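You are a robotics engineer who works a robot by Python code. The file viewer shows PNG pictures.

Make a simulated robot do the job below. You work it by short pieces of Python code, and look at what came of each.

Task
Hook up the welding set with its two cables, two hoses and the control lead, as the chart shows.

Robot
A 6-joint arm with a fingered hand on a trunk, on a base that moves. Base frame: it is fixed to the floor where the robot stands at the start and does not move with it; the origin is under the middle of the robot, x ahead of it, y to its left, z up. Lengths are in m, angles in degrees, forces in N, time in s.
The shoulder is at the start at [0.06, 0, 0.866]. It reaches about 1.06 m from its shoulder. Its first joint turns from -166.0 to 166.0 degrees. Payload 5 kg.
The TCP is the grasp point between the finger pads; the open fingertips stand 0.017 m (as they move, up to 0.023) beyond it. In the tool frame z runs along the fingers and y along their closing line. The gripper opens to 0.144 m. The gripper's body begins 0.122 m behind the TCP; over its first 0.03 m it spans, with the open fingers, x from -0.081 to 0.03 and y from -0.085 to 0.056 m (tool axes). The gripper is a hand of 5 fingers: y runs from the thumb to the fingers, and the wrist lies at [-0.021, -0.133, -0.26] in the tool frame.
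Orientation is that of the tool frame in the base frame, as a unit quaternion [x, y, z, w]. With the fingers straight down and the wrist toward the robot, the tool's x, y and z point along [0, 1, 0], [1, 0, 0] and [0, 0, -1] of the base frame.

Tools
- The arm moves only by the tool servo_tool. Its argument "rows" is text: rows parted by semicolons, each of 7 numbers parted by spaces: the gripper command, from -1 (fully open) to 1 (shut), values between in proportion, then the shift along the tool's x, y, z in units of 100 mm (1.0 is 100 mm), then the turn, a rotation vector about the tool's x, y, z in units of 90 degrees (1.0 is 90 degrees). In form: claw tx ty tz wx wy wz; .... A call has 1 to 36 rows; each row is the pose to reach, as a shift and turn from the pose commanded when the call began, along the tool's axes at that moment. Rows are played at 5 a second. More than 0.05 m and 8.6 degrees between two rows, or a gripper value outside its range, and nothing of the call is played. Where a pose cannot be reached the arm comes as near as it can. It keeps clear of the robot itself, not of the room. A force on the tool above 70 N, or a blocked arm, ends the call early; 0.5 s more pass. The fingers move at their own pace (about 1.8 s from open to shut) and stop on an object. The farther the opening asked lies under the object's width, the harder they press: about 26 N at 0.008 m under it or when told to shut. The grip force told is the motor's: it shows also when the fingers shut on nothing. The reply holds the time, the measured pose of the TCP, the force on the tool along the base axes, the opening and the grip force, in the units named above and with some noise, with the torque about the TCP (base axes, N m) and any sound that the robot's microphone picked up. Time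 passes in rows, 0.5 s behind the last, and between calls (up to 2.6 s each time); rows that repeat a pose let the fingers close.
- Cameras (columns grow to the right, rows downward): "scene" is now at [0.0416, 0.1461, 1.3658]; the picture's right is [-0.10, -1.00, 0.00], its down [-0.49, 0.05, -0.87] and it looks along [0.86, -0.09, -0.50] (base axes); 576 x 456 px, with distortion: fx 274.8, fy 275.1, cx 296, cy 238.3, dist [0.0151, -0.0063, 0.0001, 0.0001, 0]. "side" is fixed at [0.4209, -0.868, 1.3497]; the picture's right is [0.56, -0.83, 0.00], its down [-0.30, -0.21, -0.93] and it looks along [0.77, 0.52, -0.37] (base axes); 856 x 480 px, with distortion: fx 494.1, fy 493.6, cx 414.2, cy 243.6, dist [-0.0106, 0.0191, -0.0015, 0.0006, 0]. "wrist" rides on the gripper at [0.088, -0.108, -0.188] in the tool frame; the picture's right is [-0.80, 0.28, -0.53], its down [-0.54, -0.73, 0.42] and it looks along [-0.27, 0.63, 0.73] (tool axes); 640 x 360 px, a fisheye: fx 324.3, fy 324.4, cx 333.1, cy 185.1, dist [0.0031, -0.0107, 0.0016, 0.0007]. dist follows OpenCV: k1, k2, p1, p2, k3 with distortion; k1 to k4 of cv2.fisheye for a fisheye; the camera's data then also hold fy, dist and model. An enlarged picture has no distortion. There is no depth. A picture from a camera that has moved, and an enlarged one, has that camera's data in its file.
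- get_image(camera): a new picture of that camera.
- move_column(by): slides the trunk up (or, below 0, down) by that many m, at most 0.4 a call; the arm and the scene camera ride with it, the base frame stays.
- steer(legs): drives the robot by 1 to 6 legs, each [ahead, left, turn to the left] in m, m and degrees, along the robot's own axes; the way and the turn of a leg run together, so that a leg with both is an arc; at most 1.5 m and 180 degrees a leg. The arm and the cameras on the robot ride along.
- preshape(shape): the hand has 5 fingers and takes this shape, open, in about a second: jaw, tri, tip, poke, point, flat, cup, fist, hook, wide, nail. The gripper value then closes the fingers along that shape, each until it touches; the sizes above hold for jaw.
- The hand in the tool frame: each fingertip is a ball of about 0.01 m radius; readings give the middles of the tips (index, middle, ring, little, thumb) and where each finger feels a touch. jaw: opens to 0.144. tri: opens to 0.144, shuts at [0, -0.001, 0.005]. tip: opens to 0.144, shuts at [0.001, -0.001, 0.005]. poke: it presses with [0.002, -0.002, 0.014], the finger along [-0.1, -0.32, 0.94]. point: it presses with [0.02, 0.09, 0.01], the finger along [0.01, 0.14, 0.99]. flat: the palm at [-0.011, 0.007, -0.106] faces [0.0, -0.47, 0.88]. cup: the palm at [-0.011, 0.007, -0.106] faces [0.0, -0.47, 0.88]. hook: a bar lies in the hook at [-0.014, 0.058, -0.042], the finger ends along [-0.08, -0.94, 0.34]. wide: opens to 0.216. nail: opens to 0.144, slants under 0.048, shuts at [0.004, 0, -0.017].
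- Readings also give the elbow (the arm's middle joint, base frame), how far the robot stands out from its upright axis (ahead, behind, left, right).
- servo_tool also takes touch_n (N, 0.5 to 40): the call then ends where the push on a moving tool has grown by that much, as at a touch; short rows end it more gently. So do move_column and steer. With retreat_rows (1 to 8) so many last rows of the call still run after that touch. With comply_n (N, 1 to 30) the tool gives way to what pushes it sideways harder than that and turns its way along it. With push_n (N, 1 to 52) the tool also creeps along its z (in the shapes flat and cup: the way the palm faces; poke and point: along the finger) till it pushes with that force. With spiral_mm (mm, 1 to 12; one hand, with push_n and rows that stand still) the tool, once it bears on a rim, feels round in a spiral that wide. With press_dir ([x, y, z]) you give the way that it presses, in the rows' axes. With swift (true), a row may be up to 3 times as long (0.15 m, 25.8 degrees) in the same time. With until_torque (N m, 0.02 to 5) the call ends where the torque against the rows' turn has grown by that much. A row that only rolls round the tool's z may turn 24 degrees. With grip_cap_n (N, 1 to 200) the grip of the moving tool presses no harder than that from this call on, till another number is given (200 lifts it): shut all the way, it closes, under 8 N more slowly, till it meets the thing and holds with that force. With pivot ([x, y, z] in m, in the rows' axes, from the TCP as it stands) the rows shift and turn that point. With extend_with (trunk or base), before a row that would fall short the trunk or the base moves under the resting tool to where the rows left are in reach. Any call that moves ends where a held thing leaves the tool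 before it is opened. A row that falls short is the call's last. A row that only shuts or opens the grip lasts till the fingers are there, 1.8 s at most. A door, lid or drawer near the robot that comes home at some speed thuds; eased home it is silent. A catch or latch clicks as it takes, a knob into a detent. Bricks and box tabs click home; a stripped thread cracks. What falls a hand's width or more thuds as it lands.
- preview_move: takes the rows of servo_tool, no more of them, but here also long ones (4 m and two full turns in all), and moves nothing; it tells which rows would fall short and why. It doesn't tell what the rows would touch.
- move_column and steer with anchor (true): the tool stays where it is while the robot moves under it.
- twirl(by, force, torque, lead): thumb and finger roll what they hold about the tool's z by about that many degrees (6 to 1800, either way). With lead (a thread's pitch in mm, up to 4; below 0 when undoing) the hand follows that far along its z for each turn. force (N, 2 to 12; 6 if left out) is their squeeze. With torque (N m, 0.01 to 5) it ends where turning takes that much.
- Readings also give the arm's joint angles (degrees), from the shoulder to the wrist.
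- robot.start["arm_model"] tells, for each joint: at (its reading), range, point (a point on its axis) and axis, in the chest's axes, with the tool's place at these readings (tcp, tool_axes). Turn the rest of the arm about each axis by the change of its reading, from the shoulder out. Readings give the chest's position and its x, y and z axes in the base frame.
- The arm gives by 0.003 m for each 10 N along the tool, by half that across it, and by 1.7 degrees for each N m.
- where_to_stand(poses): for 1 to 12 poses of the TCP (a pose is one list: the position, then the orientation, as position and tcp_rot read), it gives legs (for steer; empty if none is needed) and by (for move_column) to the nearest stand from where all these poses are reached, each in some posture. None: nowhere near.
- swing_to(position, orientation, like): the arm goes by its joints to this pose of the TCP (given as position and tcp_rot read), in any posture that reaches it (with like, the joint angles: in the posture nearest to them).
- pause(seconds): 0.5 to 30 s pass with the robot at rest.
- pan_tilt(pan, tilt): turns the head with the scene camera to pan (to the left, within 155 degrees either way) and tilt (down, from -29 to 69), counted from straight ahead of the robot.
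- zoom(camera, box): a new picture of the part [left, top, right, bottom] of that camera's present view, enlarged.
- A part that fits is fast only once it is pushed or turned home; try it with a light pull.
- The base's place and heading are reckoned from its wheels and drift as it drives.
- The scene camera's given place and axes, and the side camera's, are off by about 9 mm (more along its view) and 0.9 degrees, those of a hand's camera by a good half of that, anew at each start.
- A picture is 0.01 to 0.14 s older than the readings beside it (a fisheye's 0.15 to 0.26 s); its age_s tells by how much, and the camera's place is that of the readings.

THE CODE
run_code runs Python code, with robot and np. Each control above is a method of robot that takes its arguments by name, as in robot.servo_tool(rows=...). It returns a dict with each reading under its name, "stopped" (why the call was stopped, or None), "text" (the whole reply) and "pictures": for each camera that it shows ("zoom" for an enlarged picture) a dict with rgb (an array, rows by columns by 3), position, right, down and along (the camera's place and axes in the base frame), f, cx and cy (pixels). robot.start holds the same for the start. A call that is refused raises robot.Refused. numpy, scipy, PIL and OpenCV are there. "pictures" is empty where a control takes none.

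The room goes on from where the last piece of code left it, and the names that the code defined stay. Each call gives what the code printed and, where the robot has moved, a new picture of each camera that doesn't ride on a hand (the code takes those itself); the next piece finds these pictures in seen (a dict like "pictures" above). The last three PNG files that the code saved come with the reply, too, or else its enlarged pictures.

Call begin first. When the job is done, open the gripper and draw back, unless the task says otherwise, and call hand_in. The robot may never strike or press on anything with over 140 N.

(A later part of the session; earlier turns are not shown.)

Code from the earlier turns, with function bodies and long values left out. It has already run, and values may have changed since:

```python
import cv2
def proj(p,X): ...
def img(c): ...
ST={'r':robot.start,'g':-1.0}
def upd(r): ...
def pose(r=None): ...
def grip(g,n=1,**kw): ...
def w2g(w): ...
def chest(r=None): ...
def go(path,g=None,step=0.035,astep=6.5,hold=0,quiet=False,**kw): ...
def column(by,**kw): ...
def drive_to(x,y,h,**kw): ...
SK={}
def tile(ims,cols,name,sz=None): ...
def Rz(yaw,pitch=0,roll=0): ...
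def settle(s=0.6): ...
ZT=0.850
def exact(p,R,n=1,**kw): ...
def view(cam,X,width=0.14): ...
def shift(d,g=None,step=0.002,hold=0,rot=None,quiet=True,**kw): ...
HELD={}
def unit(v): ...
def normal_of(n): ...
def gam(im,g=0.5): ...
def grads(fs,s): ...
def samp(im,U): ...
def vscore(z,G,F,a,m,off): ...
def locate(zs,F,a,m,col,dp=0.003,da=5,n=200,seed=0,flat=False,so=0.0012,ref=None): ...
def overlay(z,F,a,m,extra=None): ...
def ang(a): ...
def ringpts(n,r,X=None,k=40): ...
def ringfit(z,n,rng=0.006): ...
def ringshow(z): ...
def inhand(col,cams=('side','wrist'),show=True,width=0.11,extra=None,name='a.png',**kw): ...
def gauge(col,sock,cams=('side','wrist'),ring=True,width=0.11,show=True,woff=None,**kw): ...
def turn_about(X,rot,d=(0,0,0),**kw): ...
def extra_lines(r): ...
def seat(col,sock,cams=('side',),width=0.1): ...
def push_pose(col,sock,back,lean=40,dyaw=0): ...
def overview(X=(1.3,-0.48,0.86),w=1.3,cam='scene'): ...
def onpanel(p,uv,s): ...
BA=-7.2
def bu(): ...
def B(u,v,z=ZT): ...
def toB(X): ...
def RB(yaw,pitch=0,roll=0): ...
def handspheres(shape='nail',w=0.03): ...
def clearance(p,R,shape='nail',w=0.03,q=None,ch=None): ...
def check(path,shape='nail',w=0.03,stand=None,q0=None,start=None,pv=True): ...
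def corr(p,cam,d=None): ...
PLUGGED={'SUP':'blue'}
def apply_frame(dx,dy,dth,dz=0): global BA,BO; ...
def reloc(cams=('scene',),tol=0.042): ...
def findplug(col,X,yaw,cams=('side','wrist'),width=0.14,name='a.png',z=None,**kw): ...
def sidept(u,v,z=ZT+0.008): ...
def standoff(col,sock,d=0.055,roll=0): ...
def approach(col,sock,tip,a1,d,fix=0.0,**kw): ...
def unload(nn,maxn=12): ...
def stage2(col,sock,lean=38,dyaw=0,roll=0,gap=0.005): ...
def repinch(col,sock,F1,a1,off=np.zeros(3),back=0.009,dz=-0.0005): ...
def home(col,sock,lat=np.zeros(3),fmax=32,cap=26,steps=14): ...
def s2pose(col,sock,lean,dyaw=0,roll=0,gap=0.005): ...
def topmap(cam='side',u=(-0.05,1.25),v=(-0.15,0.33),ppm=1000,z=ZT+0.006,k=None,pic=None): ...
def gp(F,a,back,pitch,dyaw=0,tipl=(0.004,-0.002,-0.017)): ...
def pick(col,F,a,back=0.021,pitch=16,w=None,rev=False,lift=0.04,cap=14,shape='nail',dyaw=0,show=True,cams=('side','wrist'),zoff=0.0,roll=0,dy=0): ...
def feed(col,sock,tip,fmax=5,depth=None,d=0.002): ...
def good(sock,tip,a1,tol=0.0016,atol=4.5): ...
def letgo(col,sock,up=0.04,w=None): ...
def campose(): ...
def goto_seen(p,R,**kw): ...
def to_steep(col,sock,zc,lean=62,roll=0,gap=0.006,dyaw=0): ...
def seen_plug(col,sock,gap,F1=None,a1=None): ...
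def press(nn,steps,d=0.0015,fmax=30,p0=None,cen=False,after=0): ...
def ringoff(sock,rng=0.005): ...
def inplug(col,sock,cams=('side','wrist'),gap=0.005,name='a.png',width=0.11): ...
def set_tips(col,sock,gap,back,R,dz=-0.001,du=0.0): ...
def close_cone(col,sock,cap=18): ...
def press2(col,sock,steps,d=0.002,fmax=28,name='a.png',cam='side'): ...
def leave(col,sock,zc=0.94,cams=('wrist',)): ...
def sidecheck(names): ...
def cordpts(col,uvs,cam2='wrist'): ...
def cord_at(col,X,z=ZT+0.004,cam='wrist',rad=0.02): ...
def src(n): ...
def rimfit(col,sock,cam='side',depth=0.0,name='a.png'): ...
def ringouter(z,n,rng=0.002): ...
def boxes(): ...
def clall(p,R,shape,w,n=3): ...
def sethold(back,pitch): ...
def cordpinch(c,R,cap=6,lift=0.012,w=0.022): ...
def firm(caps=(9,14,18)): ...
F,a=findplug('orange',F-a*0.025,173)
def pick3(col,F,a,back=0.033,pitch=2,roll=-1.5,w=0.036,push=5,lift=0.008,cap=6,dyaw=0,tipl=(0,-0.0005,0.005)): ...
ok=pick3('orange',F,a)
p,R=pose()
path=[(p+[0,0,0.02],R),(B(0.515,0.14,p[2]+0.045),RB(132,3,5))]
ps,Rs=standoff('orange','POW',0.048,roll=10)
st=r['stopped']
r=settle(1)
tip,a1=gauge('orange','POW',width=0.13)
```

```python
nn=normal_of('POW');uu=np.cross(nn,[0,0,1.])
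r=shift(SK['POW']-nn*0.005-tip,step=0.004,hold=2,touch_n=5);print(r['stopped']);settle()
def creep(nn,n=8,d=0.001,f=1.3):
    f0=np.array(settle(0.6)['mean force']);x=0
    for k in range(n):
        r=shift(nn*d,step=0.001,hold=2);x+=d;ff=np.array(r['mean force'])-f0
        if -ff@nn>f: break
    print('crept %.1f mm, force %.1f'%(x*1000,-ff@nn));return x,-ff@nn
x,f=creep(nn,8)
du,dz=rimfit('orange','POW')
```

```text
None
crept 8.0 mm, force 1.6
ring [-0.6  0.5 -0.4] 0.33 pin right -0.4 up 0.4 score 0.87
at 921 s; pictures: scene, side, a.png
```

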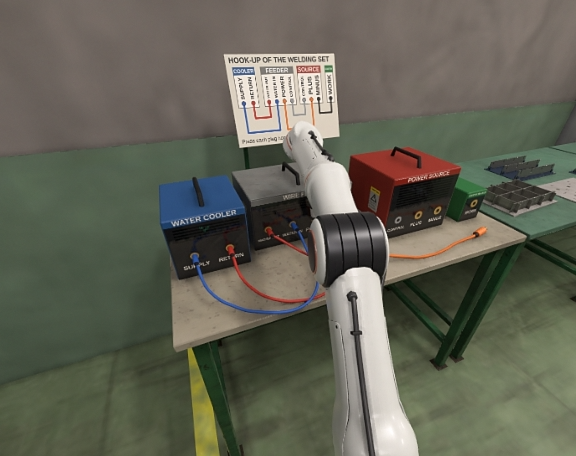

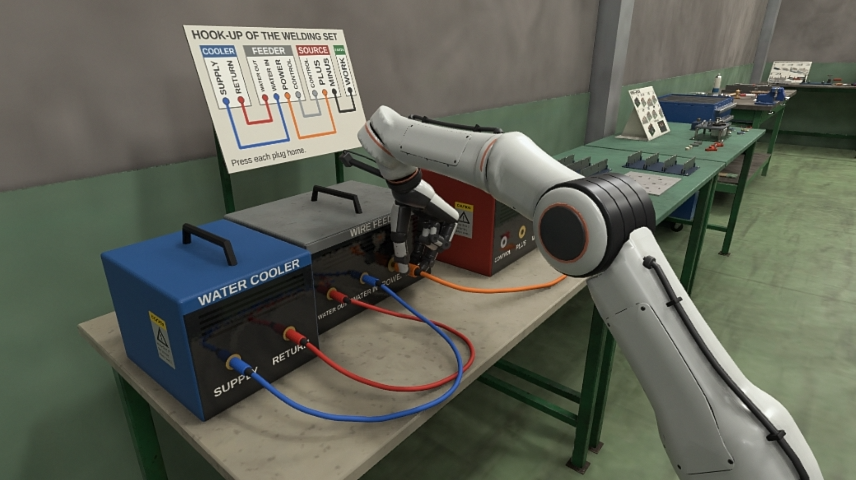

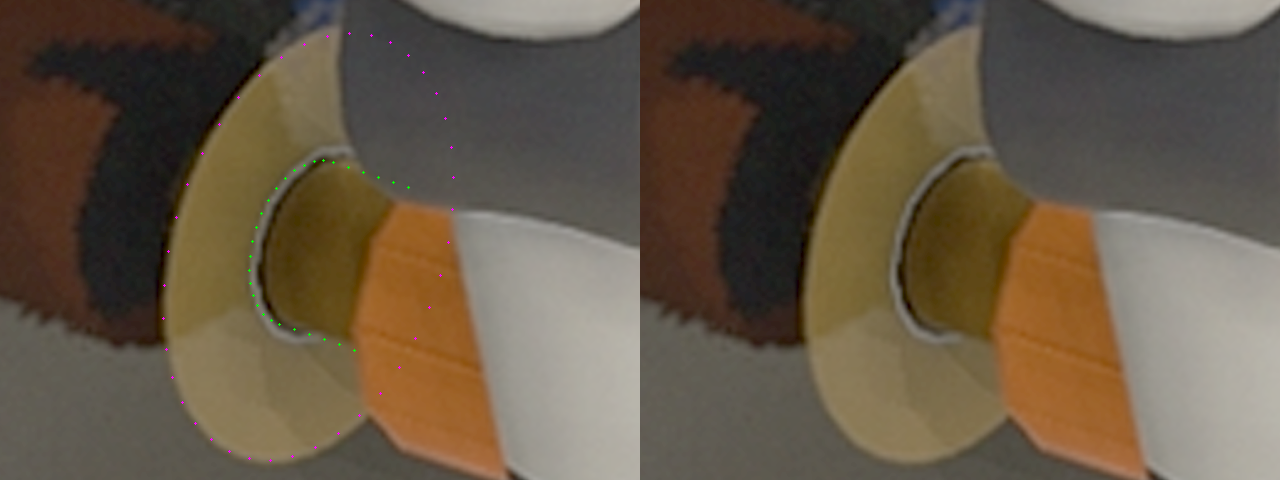

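```python
sn=press(nn,10,d=0.002,fmax=12,cen=True);print('snap',sn,ST['r']['fingertips'],ST['r'].get('touch'))
tile([gam(view('side',SK['POW']-nn*0.02+[0,0,0.0],0.11)['rgb'],0.6),gam(view('side',SK['POW']+[0,0,0.07],0.25)['rgb'],0.6)],2,'a.png')
```

```text
2:(0 -4.1 -1) 2:(1 -6.6 -0) 5:(-0 -4.4 -1) 6:(-1 -4.4 -1) 8:(-1 -6.2 -0) 10:(0 -9.5 -0) 10:(-0 -13.7 -0) T [-0.01, 0.0, 0.12] tips [ 12  17   6  -1 -21   5]
snap False [[0.0125, 0.0172, 0.0062], [-0.0141, 0.0189, 0.0049], [-0.0355, -0.0067, -0.0935], [-0.0526, -0.0082, -0.0996], [-0.001, -0.0207, 0.0049]] [[0.0107, 0.01, 0.0067], [-0.0141, 0.0112, 0.0043], None, None, [-0.001, -0.0127, 0.0047]]
at 928 s; pictures: scene, side, a.png
```

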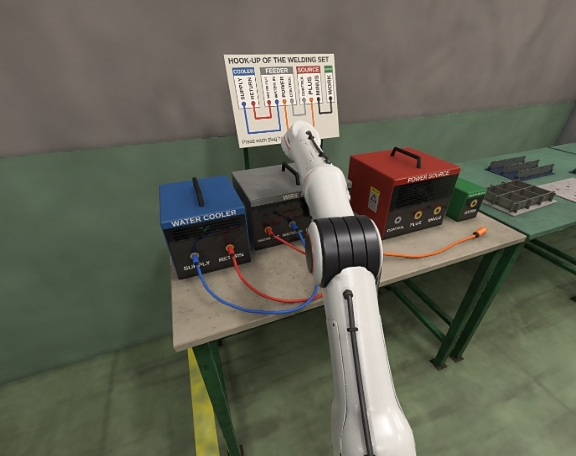

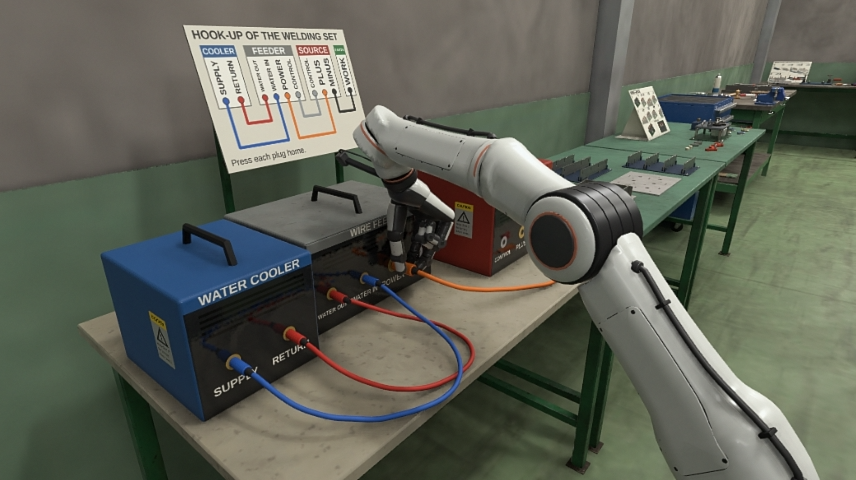

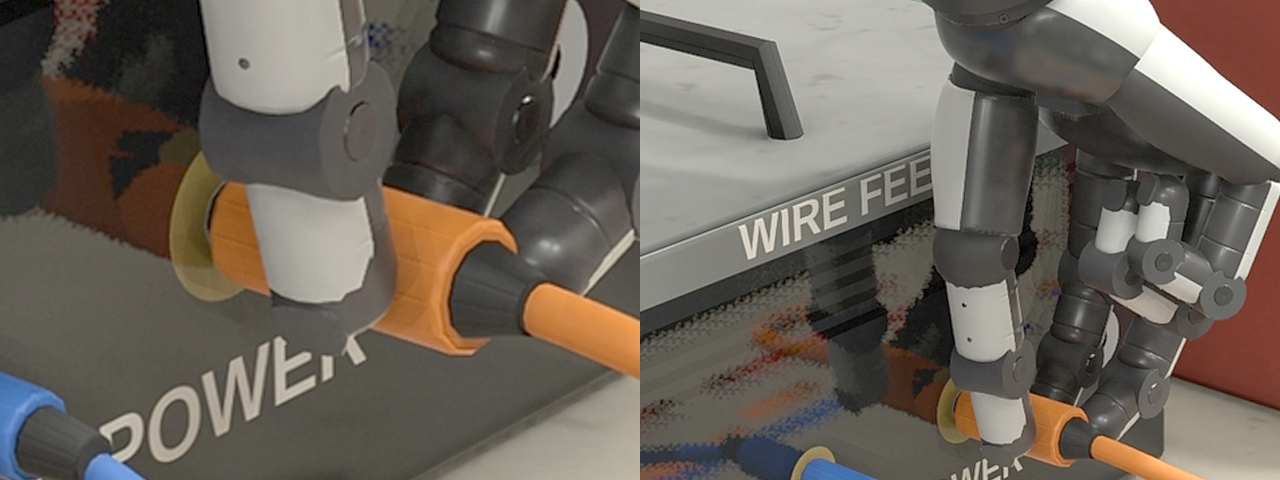

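```python
def press3(col,sock,steps,d=0.0015,fmax=29,name='a.png',cam='side',tmax=0.3):
    nn=normal_of(sock);uu=np.cross(nn,[0,0,1.]);ims=[];ok=False
    for k in range(steps):
        ok=press(nn,1,d=d,fmax=fmax);r=ST['r'];f=np.array(r.get('mean force',r['wrist_force']))@nn;t=np.array(r['fingertips']);T=np.array(r['torque'])@uu
        if name:
            im=np.ascontiguousarray(gam(view(cam,SK[sock]-nn*0.025,0.11)['rgb'],0.6)[80:400,100:560]);cv2.putText(im,'%.0f N'%-f,(5,25),0,0.8,(255,255,0),2);ims.append(im)
        skew=(t[0,0]+t[1,0])/2-t[4,0]
        if ok or -f>fmax or r['stopped'] or abs(skew)>0.008 or abs(T)>tmax: print('end: f %.1f T %.2f skew %.1f'%(-f,T,skew*1000),r['grasp_force'],r.get('touch'));break
    if ok: PLUGGED[sock]=col;unload(nn)
    if name: tile(ims[-6:],3,name)
    return ok
ok=press3('orange','POW',9);print(ok)
```

```text
0:(0 -16.3 -0) T [-0.01, -0.01, 0.09] tips [ 11  18   6  -1 -21   5]
3:(1 -15.3 -1) T [-0.09, 0.02, -0.05] tips [ 12  18   5  -4 -21   4]
0:(1 -16.1 -1) T [-0.07, -0.05, 0.01] tips [ 12  18   5  -4 -21   4]
1:(0 -16.3 -0) T [-0.08, -0.04, -0.08] tips [ 12  18   5  -7 -21   4]
0:(1 -17.4 -0) T [-0.09, -0.01, -0.07] tips [ 12  18   5  -7 -21   4]
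3:(0 -16.2 -0) T [-0.08, -0.03, -0.09] tips [ 12  18   5  -7 -19   4]
-0:(-2 -17.1 0) T [-0.07, 0.01, -0.07] tips [ 12  18   5  -6 -20   2]
2:(-1 -18.7 0) T [0.04, 0.03, -0.06] tips [ 12  18   5  -8 -20   3]
4:(-1 -21.2 -0) T [0.29, -0.08, -0.01] tips [ 12  18   5  -9 -20   3]
end: f 21.2 T 0.30 skew 8.2 22.0 [[0.0114, 0.0092, 0.0058], [-0.0134, 0.0122, 0.007], None, None, [-0.0075, -0.012, 0.0046]]
False
at 938 s; pictures: scene, side, a.png
```

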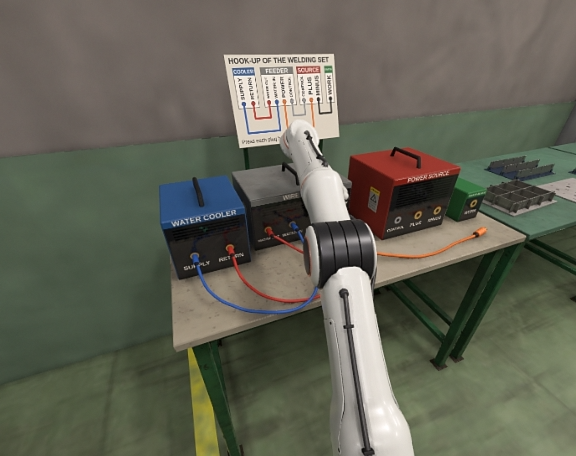

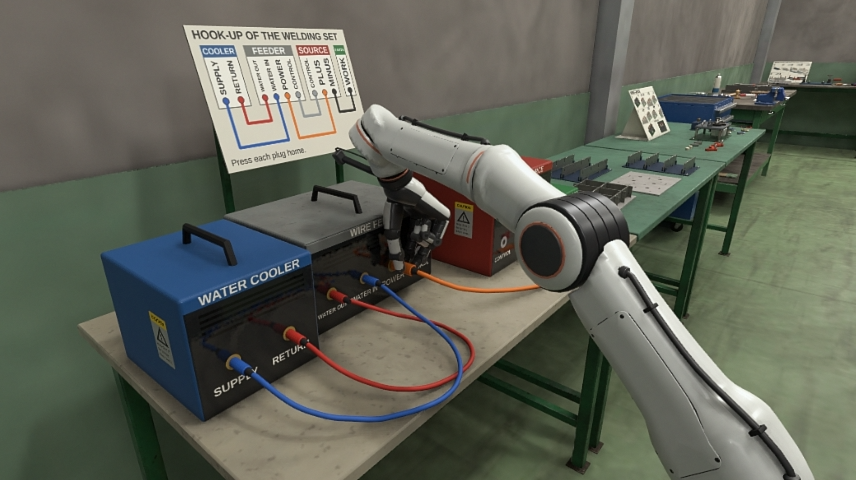

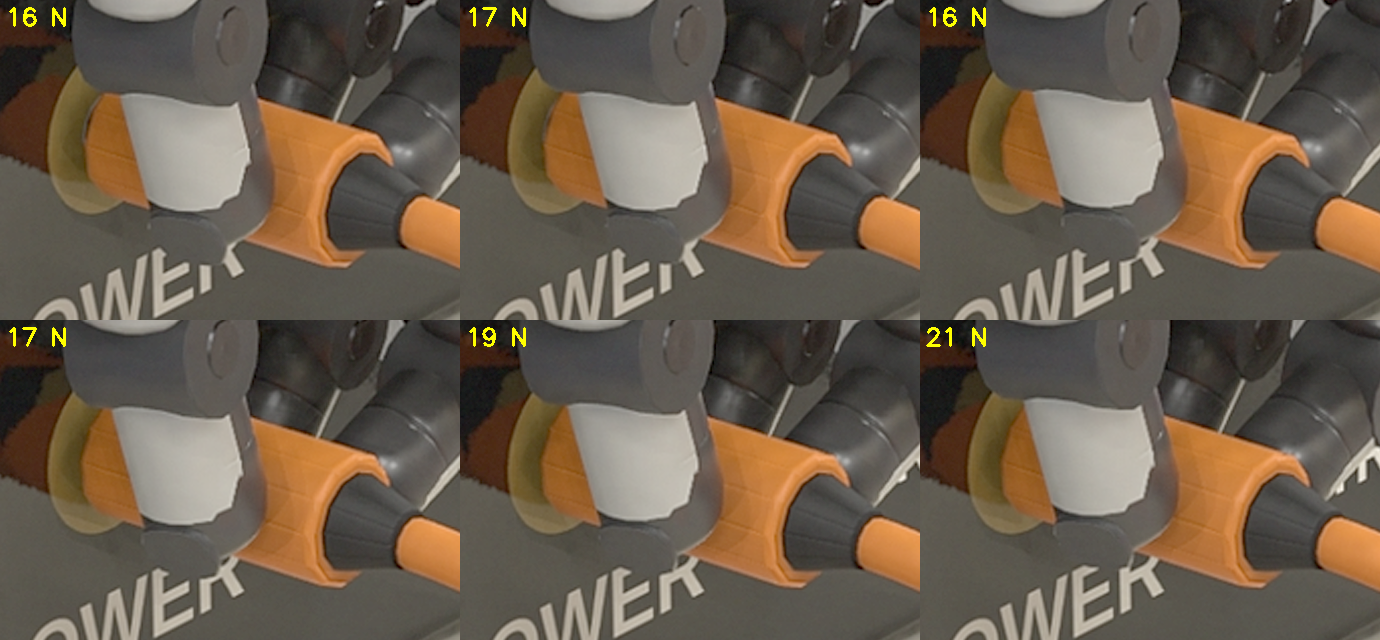

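```python
letgo('orange','POW',w=0.038)
shift(-nn*0.035+[0,0,0.015],step=0.01);settle()
upd(robot.preshape(shape='tip'));grip(w2g(0.034),3);settle();ST['cmd']=pose()
F1,a1,off=inplug('orange','POW',gap=0.004,width=0.14)
```

```text
ring doubtful [ 0.0012 -0.0056  0.    ] 0.01
ring [0. 0. 0.] 0.01 face [ 1.9 -2.  -0.1] rear [  3.8 -51.9  -1.9] (array([0.32, 0.17]), array([-1.1,  0.5]))
at 950 s; pictures: scene, side, a.png
```

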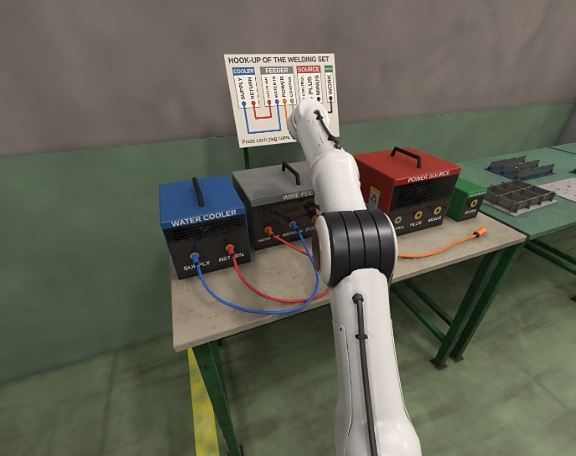

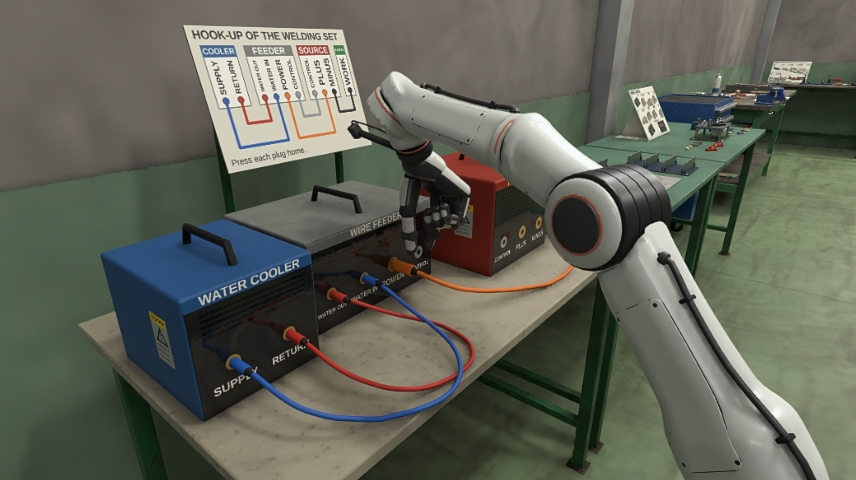

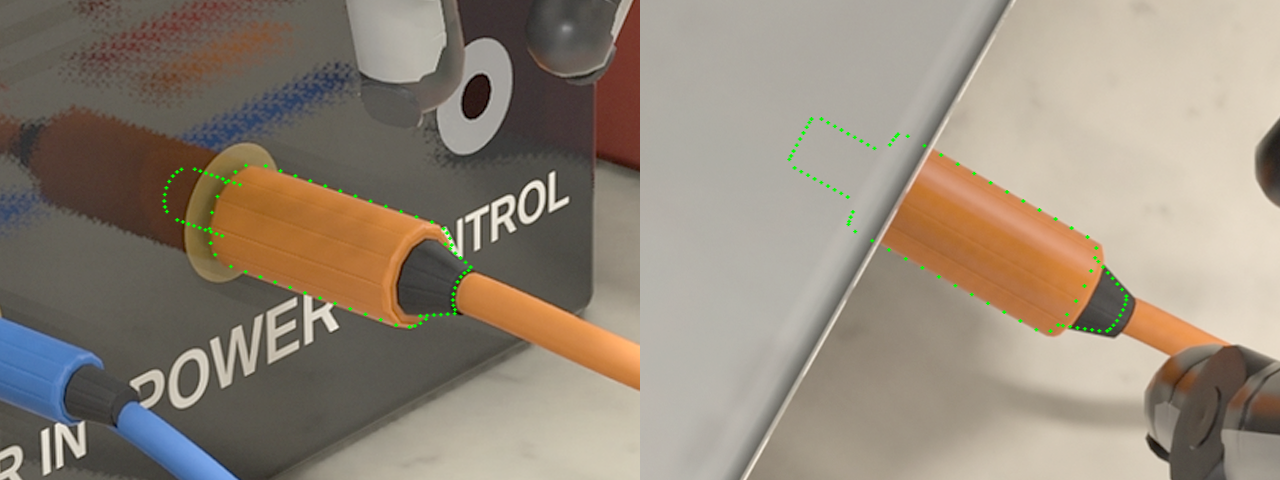

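```python
R2=to_steep('orange','POW',0.76,gap=0.004)
set_tips('orange','POW',0.004,0.0105,R2,dz=-0.0025,du=0.002)
close_cone('orange','POW',cap=7)
tile([HELD['i1'],HELD['i2'],HELD['i3']],2,'a.png')
```

```text
[0.491 0.197 0.993] [ 13.   4. 101. -56.  47.  99.] min|j6| 47 maxj4 101 (0.055, 'index', 'feeder') 
every row is in reach
[0.8707, -1.0418, 0.7594] None
[0.491 0.207 0.973] [ 15.  -6. 107. -66.  27. 131.] min|j6| 27 maxj4 107 (0.058, 'thumb', 'cord WIN') 
[0.491 0.217 0.946] [ 15.  -4. 109. -74.  26. 140.] min|j6| 26 maxj4 109 (0.039, 'thumb', 'cord WIN') 
[0.491 0.232 0.928] [ 14.  -1. 108. -80.  25. 147.] min|j6| 25 maxj4 108 (0.027, 'thumb', 'cord WIN') 
every row is in reach
ring [ 0.7 -1.9  0. ] 0.21
tcp-target [-1.4 -0.1 -0.7]
closed F 1.8 -5.0 1.0 4.6 [  2   8   7   0 -20   5] [[0.0015, -0.0004, 0.0092], None, None, None, [0.003, -0.0101, 0.0093]]
at 965 s; pictures: scene, side, a.png
```

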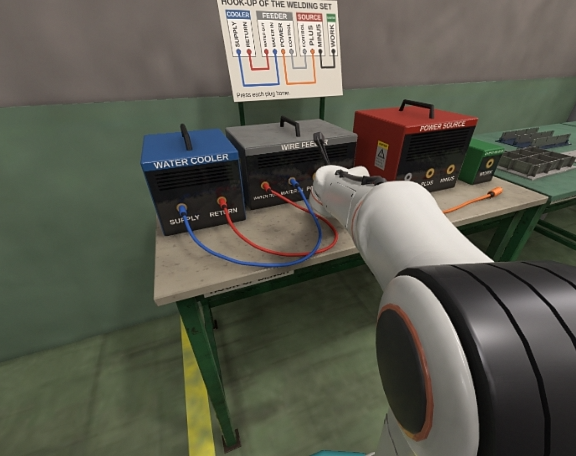

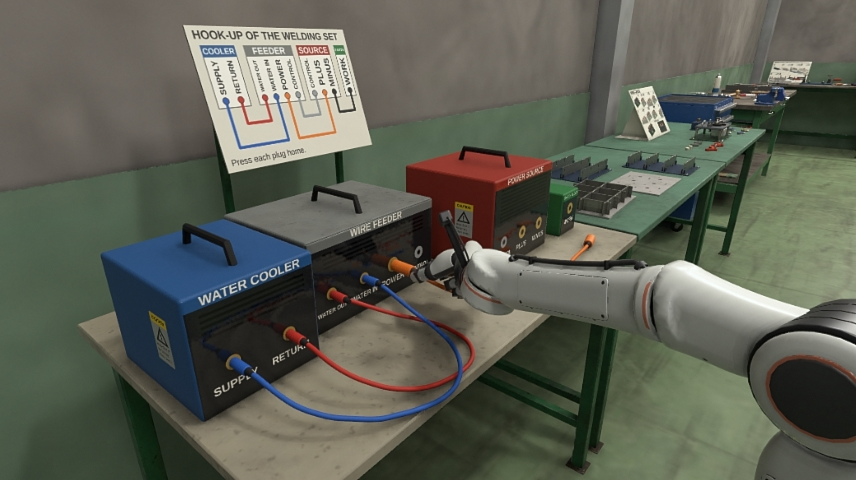

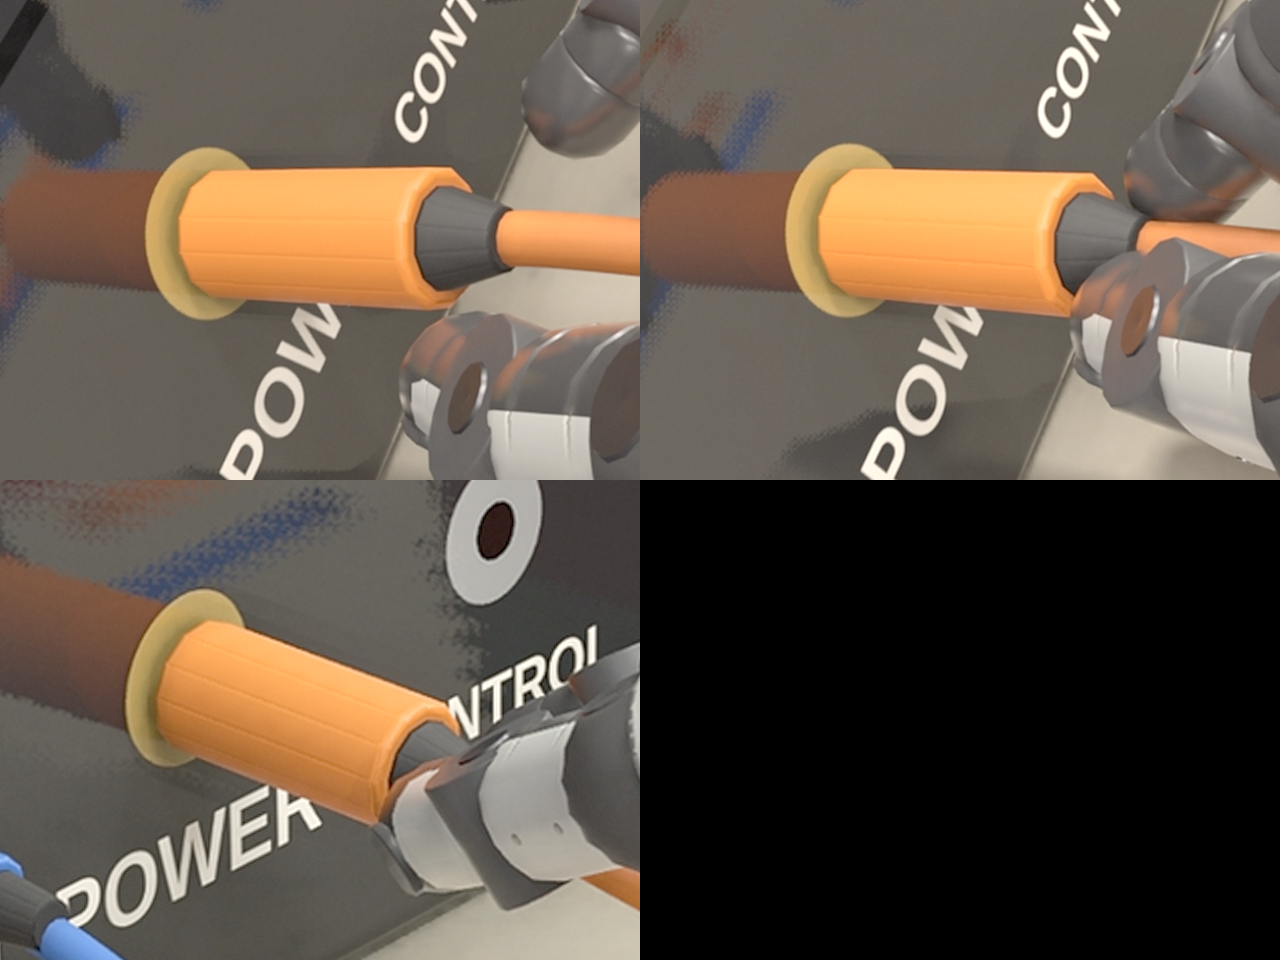

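```python
shift(uu*0.0006+[0,0,0.0008],step=0.001,hold=1);r=grip(1,3,grip_cap_n=12);print(r['grasp_force'],r['wrist_force'],r.get('touch'))
ok=press2('orange','POW',10,d=0.0018);print(ok)
```

```text
4.7 [-0.5, -7.0, 0.8] [[0.0032, 0.0002, 0.009], None, None, None, [0.0033, -0.011, 0.0088]]
-1:(1 -10.5 -0) T [-0.05, -0.01, 0.04] tips [  2   6   6   0 -20   5]
1:(0 -14.0 1) T [-0.06, -0.01, 0.05] tips [  2   9   8  -2 -18   4]
-0:(-1 -18.0 1) T [-0.08, 0.0, 0.11] tips [  3   7   6  -2 -18   4]
0:(-1 -19.6 0) T [-0.06, 0.03, 0.13] tips [  3   7   6  -2 -18   4]
1:(0 -18.5 0)['heard: snap'] T [-0.05, 0.01, 0.12] tips [  3   7   6  -1 -19   5]
True
at 975 s; pictures: scene, side, a.png
```

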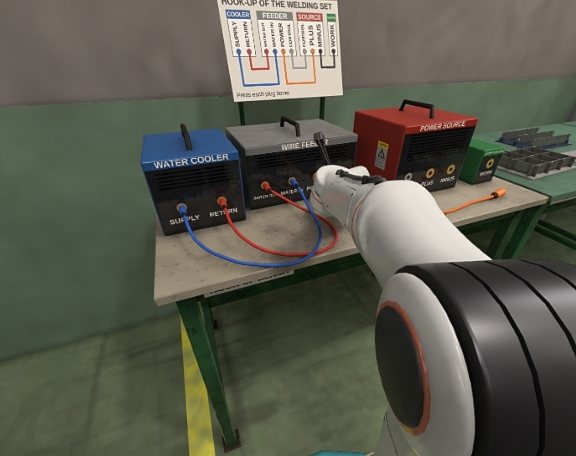

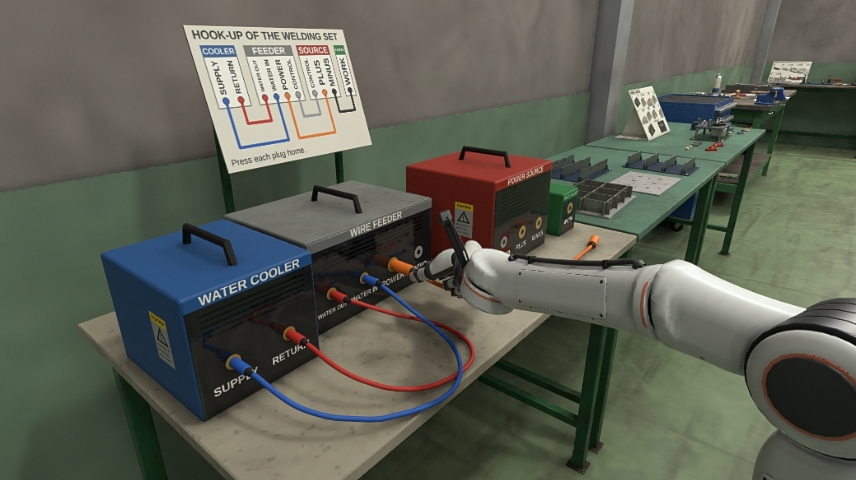

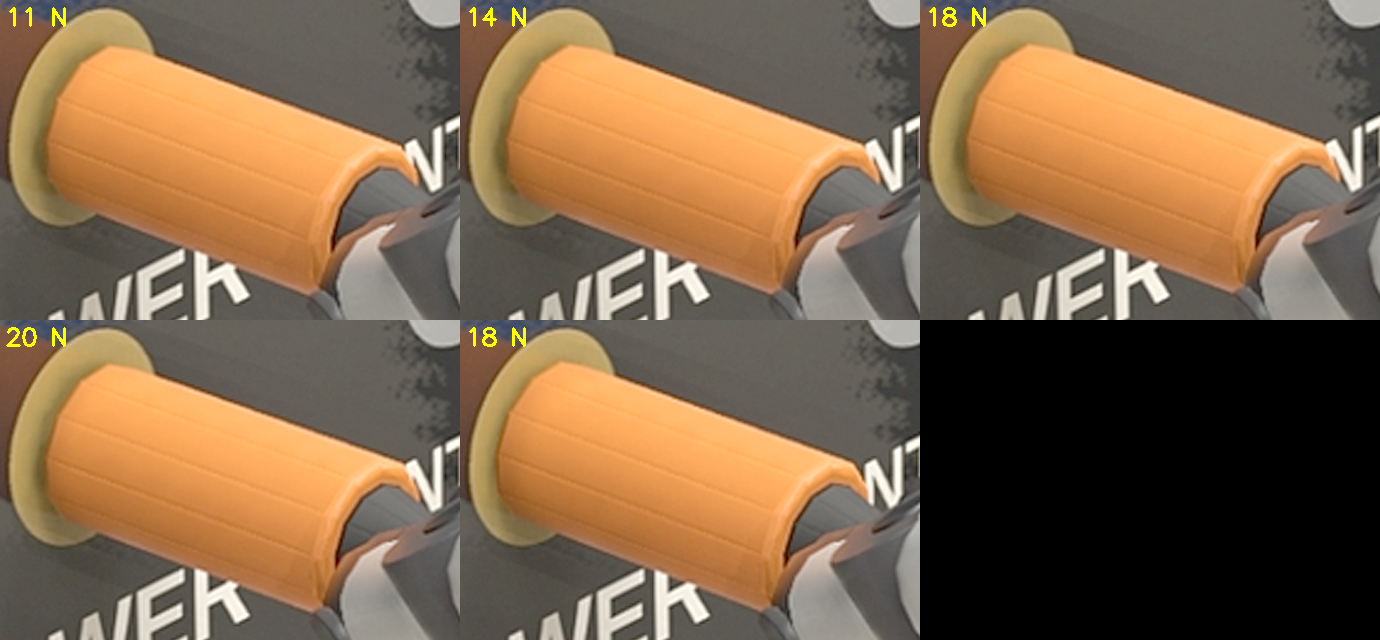

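```python
leave('orange','POW')
path=[(B(0.52,0.08,1.08),RB(120,10)),(B(0.5,0.0,1.1),RB(170,0))];check(path,'tip');go(path,step=0.03,astep=6,quiet=True);r=settle()
print([l for l in r['text'].split('\n') if 'stand' in l or 'robot x' in l]);X,Y,H=r['robot x, y, heading'];print(toB([X,Y,0]),H-BA)
tile([topmap('side',u=(0.1,1.4),v=(-0.15,0.3))],1,'b.png')
HELD3=dict(F=np.array([0.033,0,0.006]),a=unit([1,-0.02,0.03]));HELD.update(HELD3)
for st in ((0.66,-0.58),(0.72,-0.56),(0.72,-0.62)):
    S=B(*st,0);stand=(S[0],S[1],H,0.94);print('stand',st,S)
    q0=np.array([45,20,0,85,20,60,-70.]);p0=(B(0.98,0.07,0.9),RB(190,-8))
    q=check([p0,(B(0.98,0.07,0.845),RB(190,-8)),(B(0.75,0.06,0.93),RB(235,-8)),(B(0.77,-0.01,0.86),RB(235,-8)),(B(0.81,0.065,0.95),RB(160,2)),(B(0.81,0.065,0.87),RB(110,2)),standoff('orange','PLUS',0.05,15),standoff('orange','PLUS',-0.013,15)],'tri',stand=stand,q0=q0,start=p0)
    p0=s2pose('orange','PLUS',35);check([p0,s2pose('orange','PLUS',62)],'tip',stand=(S[0],S[1],H,0.76),q0=q,start=p0)
```

```text
[0.8706, -1.0403, 0.8929] None
[0.52 0.08 1.08] [ 25.  -2.  86. -33.  71.  19.] min|j6| 19 maxj4 117 (0.086, 'thumb', 'cord POW') 
[0.5 0.  1.1] [ 39.  -8.  87.  -3.  81. -57.] min|j6| 69 maxj4 89 (0.166, 'index', 'source') 
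every row is in reach
['robot x, y, heading: [0.8722, -1.0434, 80.4]', 'stands out: [0.563, 0.319, 0.319, 0.331]']
[ 0.2387 -0.488   0.    ] 87.46308410588496
stand (0.66, -0.58) [ 1.2789 -1.1865  0.    ]
[0.98 0.07 0.9 ] [ 33.  20.  89.  18.  50. -79.] min|j6| 50 maxj4 89 (0.04, 'curled', 'earth') 
[0.98  0.07  0.845] [ 33.  23.  93.  24.  43. -83.] min|j6| 43 maxj4 93 (0.038, 'curled', 'earth') 
[0.75 0.06 0.93] [  18.   14.   93.   19.   72. -115.] min|j6| 46 maxj4 96 (0.034, 'curled', 'source') 
[ 0.77 -0.01  0.86] [  24.    9.  110.   26.   66. -126.] min|j6| 66 maxj4 110 (0.052, 'curled', 'source') 
[0.81  0.065 0.95 ] [ 14.   4. 103. -12.  42.  -6.] min|j6| 40 maxj4 111 (0.051, 'index', 'source') 
[0.81  0.065 0.87 ] [  1.  14. 101. -59.  63.  72.] min|j6| 41 maxj4 105 (0.043, 'camera', 'source') 
[0.838 0.072 0.929] [  9.  22.  80. -48.  89.  59.] min|j6| 71 maxj4 95 (0.021, 'camera', 'source') 
[0.838 0.135 0.929] [  8.  33.  62. -51.  96.  55.] min|j6| 91 maxj4 74 (0.009, 'knuckle', 'source') 
[0.838 0.106 0.928] [  3.   2.  92. -60.  66.  92.] min|j6| 66 maxj4 92 (0.054, 'index', 'source') 
[0.838 0.105 0.926] [  4.  -9. 116. -86.  37. 151.] min|j6| 37 maxj4 116 (0.042, 'curled', 'table') 
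stand (0.72, -0.56) [ 1.341  -1.1741  0.    ]
[0.98 0.07 0.9 ] [ 29.  13.  99.  19.  45. -75.] min|j6| 45 maxj4 99 (0.04, 'curled', 'earth') 
[0.98  0.07  0.845] [ 29.  16. 103.  26.  38. -79.] min|j6| 38 maxj4 103 (0.038, 'curled', 'earth') 
[0.75 0.06 0.93] [  13.    8.  101.   21.   67. -109.] min|j6| 41 maxj4 105 (0.034, 'curled', 'source') 
[ 0.77 -0.01  0.86] [  18.    2.  118.   29.   60. -120.] min|j6| 60 maxj4 118 (0.052, 'curled', 'source') 
[0.81  0.065 0.95 ] [  7.  -1. 109. -19.  42.   6.] min|j6| 37 maxj4 118 (0.051, 'index', 'source') 
[0.81  0.065 0.87 ] [ -6.  11. 105. -61.  67.  77.] min|j6| 43 maxj4 110 (0.043, 'camera', 'source') 
[0.838 0.072 0.929] [  3.  17.  86. -49.  89.  65.] min|j6| 74 maxj4 99 (0.021, 'camera', 'source') 
[0.838 0.135 0.929] [  2.  28.  71. -51.  95.  61.] min|j6| 91 maxj4 81 (0.009, 'knuckle', 'source') 
[0.838 0.106 0.928] [ -5.  -2.  96. -65.  72.  97.] min|j6| 72 maxj4 96 (0.054, 'index', 'source') 
[0.838 0.105 0.926] [ -5. -13. 120. -88.  47. 151.] min|j6| 47 maxj4 120 (0.042, 'curled', 'table') 
stand (0.72, -0.62) [ 1.3336 -1.2336  0.    ]
[0.98 0.07 0.9 ] [ 26.  21.  88.  14.  46. -69.] min|j6| 46 maxj4 88 (0.04, 'curled', 'earth') 
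[0.98  0.07  0.845] [ 26.  23.  92.  21.  39. -72.] min|j6| 39 maxj4 92 (0.038, 'curled', 'earth') 
[0.75 0.06 0.93] [  11.   17.   89.   19.   68. -106.] min|j6| 42 maxj4 94 (0.034, 'curled', 'source') 
[ 0.77 -0.01  0.86] [  15.   11.  107.   28.   60. -117.] min|j6| 60 maxj4 107 (0.052, 'curled', 'source') 
[0.81  0.065 0.95 ] [  6.   8.  98. -20.  44.   7.] min|j6| 38 maxj4 108 (0.051, 'index', 'source') 
[0.81  0.065 0.87 ] [ -5.  20.  93. -60.  70.  74.] min|j6| 45 maxj4 99 (0.043, 'camera', 'source') 
[0.838 0.072 0.929] [  2.  27.  72. -51.  95.  62.] min|j6| 77 maxj4 86 (0.021, 'camera', 'source') 
[0.838 0.135 0.929] [  2.  40.  51. -55. 104.  55.] min|j6| 97 maxj4 66 (0.009, 'knuckle', 'source') 
[0.838 0.106 0.928] [ -4.   8.  84. -64.  73.  95.] min|j6| 73 maxj4 84 (0.054, 'index', 'source') 
[0.838 0.105 0.926] [ -5.  -3. 110. -89.  46. 151.] min|j6| 46 maxj4 110 (0.042, 'curled', 'table')
at 988 s; pictures: scene, side, b.png
```

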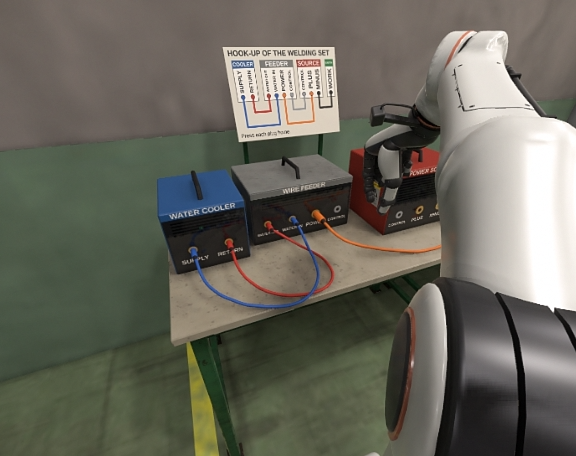

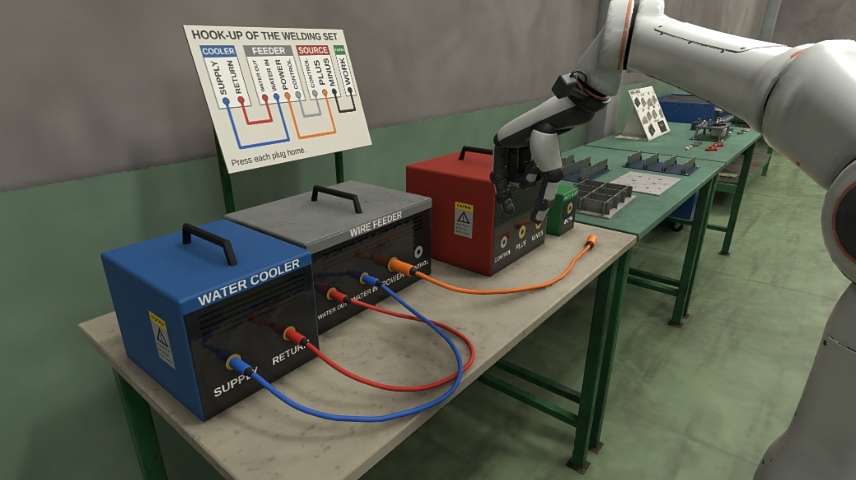

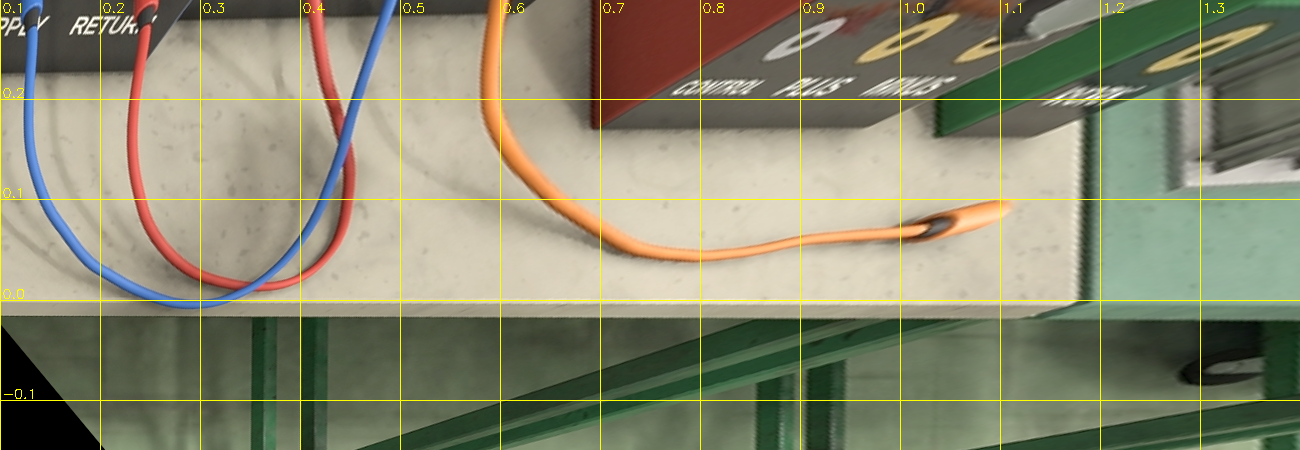

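```python
ims=[]
S=B(0.66,-0.58,0)
for pan,tilt in ((-100,62),(-150,60)):
    upd(robot.pan_tilt(pan=pan,tilt=tilt));settle(0.5);P=corr(img('scene'),'scene');im=np.ascontiguousarray(gam(P['rgb'],0.7)).copy()
    for t in np.linspace(0,2*np.pi,40):
        for zz,c in((0.0,(255,255,0)),):
            u=proj(P,S+[0.33*np.cos(t),0.33*np.sin(t),zz]);cv2.circle(im,(int(u[0]),int(u[1])),2,c,-1)
    ims.append(cv2.resize(im,None,fx=1.3,fy=1.3))
tile(ims,2,'a.png')
```

```text
at 992 s; pictures: scene, side, a.png
```

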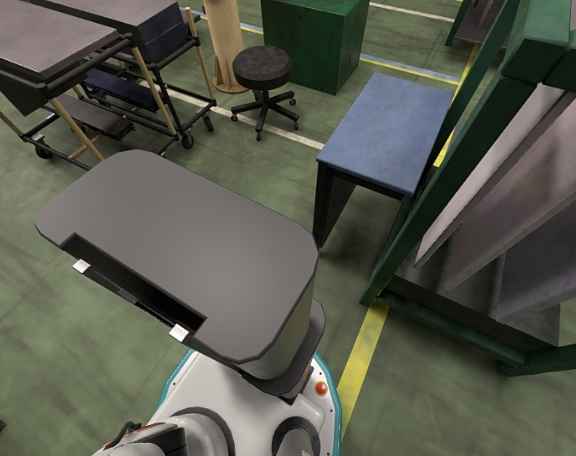

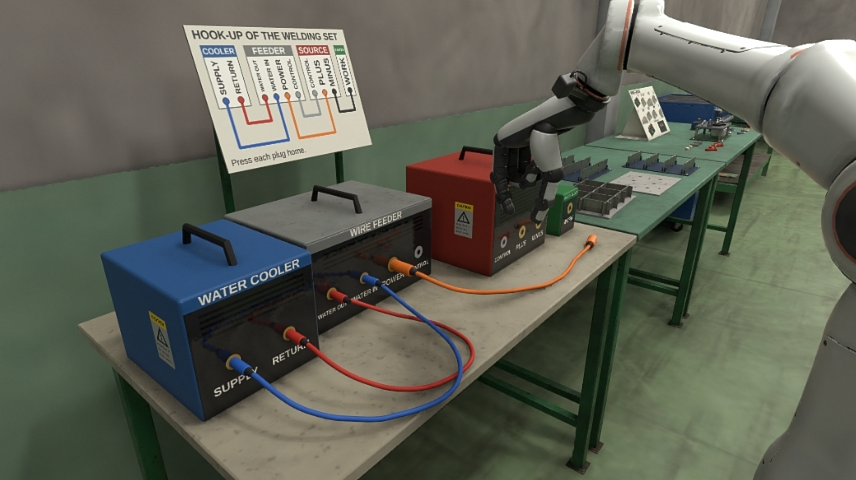

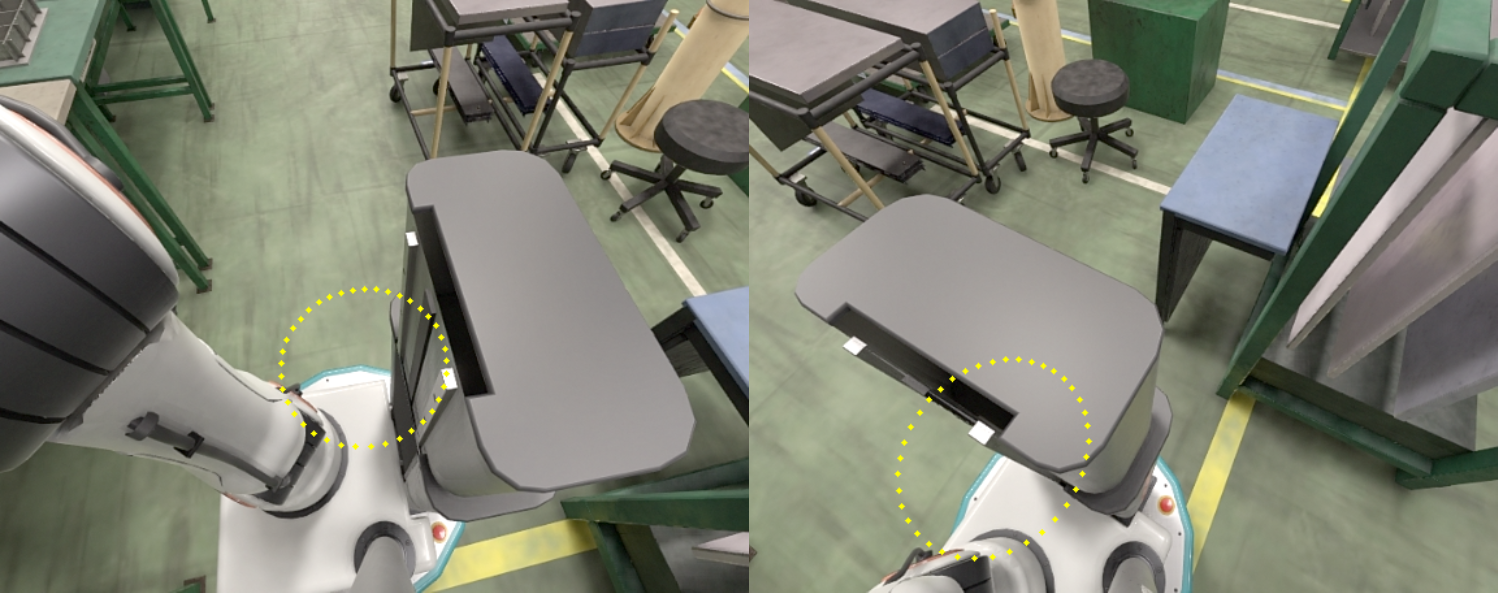

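```python
upd(robot.pan_tilt(pan=-5,tilt=35))
r=drive_to(S[0],S[1],H);print(r['stopped'],r['robot x, y, heading']);settle(1);ST['cmd']=pose()
print(toB(pose()[0]),chest()[0])
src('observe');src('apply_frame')
```

```text
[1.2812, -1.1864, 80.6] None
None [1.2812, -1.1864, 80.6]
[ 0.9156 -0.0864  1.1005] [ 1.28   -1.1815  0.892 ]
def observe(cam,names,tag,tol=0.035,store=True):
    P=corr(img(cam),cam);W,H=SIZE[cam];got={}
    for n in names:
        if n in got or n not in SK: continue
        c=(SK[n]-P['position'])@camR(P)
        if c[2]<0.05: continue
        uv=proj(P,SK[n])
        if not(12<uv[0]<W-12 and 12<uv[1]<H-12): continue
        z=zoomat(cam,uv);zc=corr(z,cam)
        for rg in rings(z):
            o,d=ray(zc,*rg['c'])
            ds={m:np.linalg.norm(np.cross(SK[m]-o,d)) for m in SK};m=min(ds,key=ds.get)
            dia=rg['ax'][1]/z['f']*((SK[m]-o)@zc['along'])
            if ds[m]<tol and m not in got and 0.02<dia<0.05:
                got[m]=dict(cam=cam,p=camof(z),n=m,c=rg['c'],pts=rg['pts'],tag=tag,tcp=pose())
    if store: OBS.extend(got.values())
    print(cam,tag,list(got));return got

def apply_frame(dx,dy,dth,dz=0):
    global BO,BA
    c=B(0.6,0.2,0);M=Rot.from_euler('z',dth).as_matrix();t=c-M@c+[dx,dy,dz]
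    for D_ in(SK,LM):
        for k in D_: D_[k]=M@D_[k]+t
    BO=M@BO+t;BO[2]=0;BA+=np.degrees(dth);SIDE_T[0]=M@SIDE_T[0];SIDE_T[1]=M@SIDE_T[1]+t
at 999 s; pictures: scene, side
```

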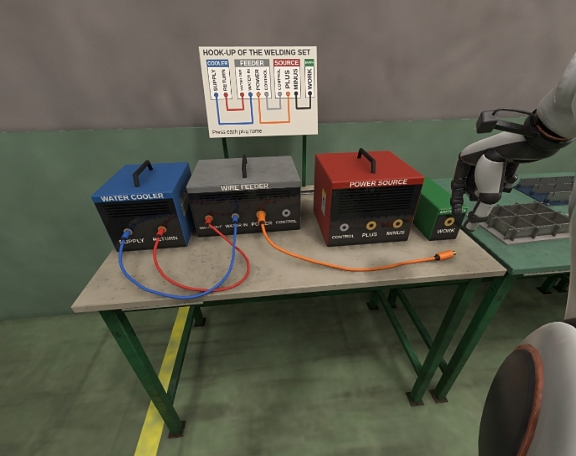

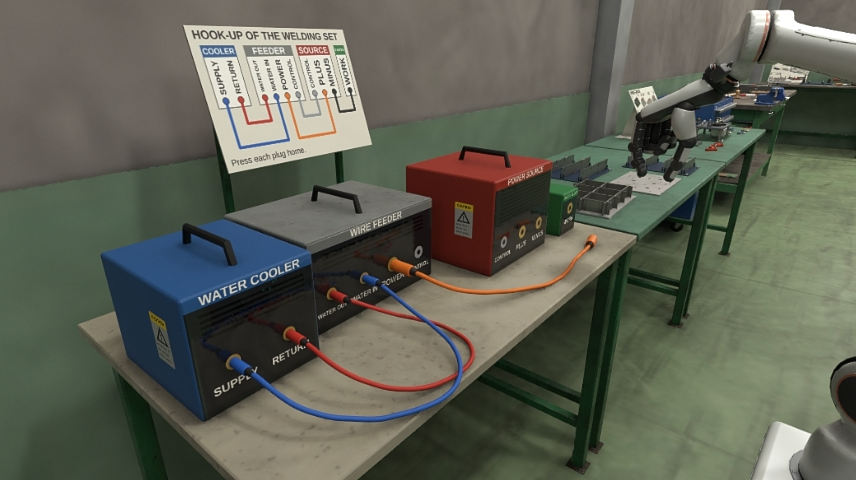

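```python
column(0.045);settle();ST['cmd']=pose()
reloc(('scene',))
upd(robot.preshape(shape='nail'));grip(w2g(0.024),3,grip_cap_n=200);settle();ST['cmd']=pose()
path=[(B(0.96,0.0,1.0),RB(185,-4)),(B(0.96,0.06,0.90),RB(185,-6))];check(path);go(path,step=0.025,astep=5,quiet=True);settle(1)
reloc(('scene','wrist'))
for s in ('CS','PLUS','MINUS'):
    o,sc=ringoff(s);print(s,(o*1000).round(1),sc)
F,a=findplug('orange',B(1.06,0.082,0),18,cams=('side','scene'),name='b.png');print('rear',toB(F-a*0.05))
c,d,im=cord_at('orange',B(0.955,0.066,0.855),z=0.855);tile([im,img('wrist')['rgb']],2,'a.png')
```

```text
[1.2778, -1.1816, 0.9371] None
scene r ['CF', 'CS', 'PLUS', 'MINUS', 'WORK']
reloc [5.6 1.3] 0.03 res 0.19 5
[ 0.96 -0.    1.  ] [ 38.   8.  90.  11.  64. -74.] min|j6| 64 maxj4 91 (0.113, 'index', 'source') 
[0.96 0.06 0.9 ] [ 33.  17.  92.  17.  48. -72.] min|j6| 48 maxj4 92 (0.054, 'index', 'source') 
every row is in reach
scene r ['CF', 'CS', 'PLUS', 'MINUS']
wrist r ['PLUS', 'MINUS']
reloc [-0.1  0.3] 0.01 res 1.18 6
CS [-0.7 -1.   0. ] 0.3
PLUS [0.5 0.3 0. ] 0.34
MINUS [-1.1 -0.7  0. ] 0.34
orange [1.0657 0.0792 0.8606] yaw 13.4 pitch 0.1 (array([0.26, 0.35]), array([0.5, 0.4]))
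rear [1.0171 0.0676 0.8604]
[0.9552 0.0624 0.855 ] 183.41866095562006
at 1009 s; pictures: scene, side, b.png, a.png
```

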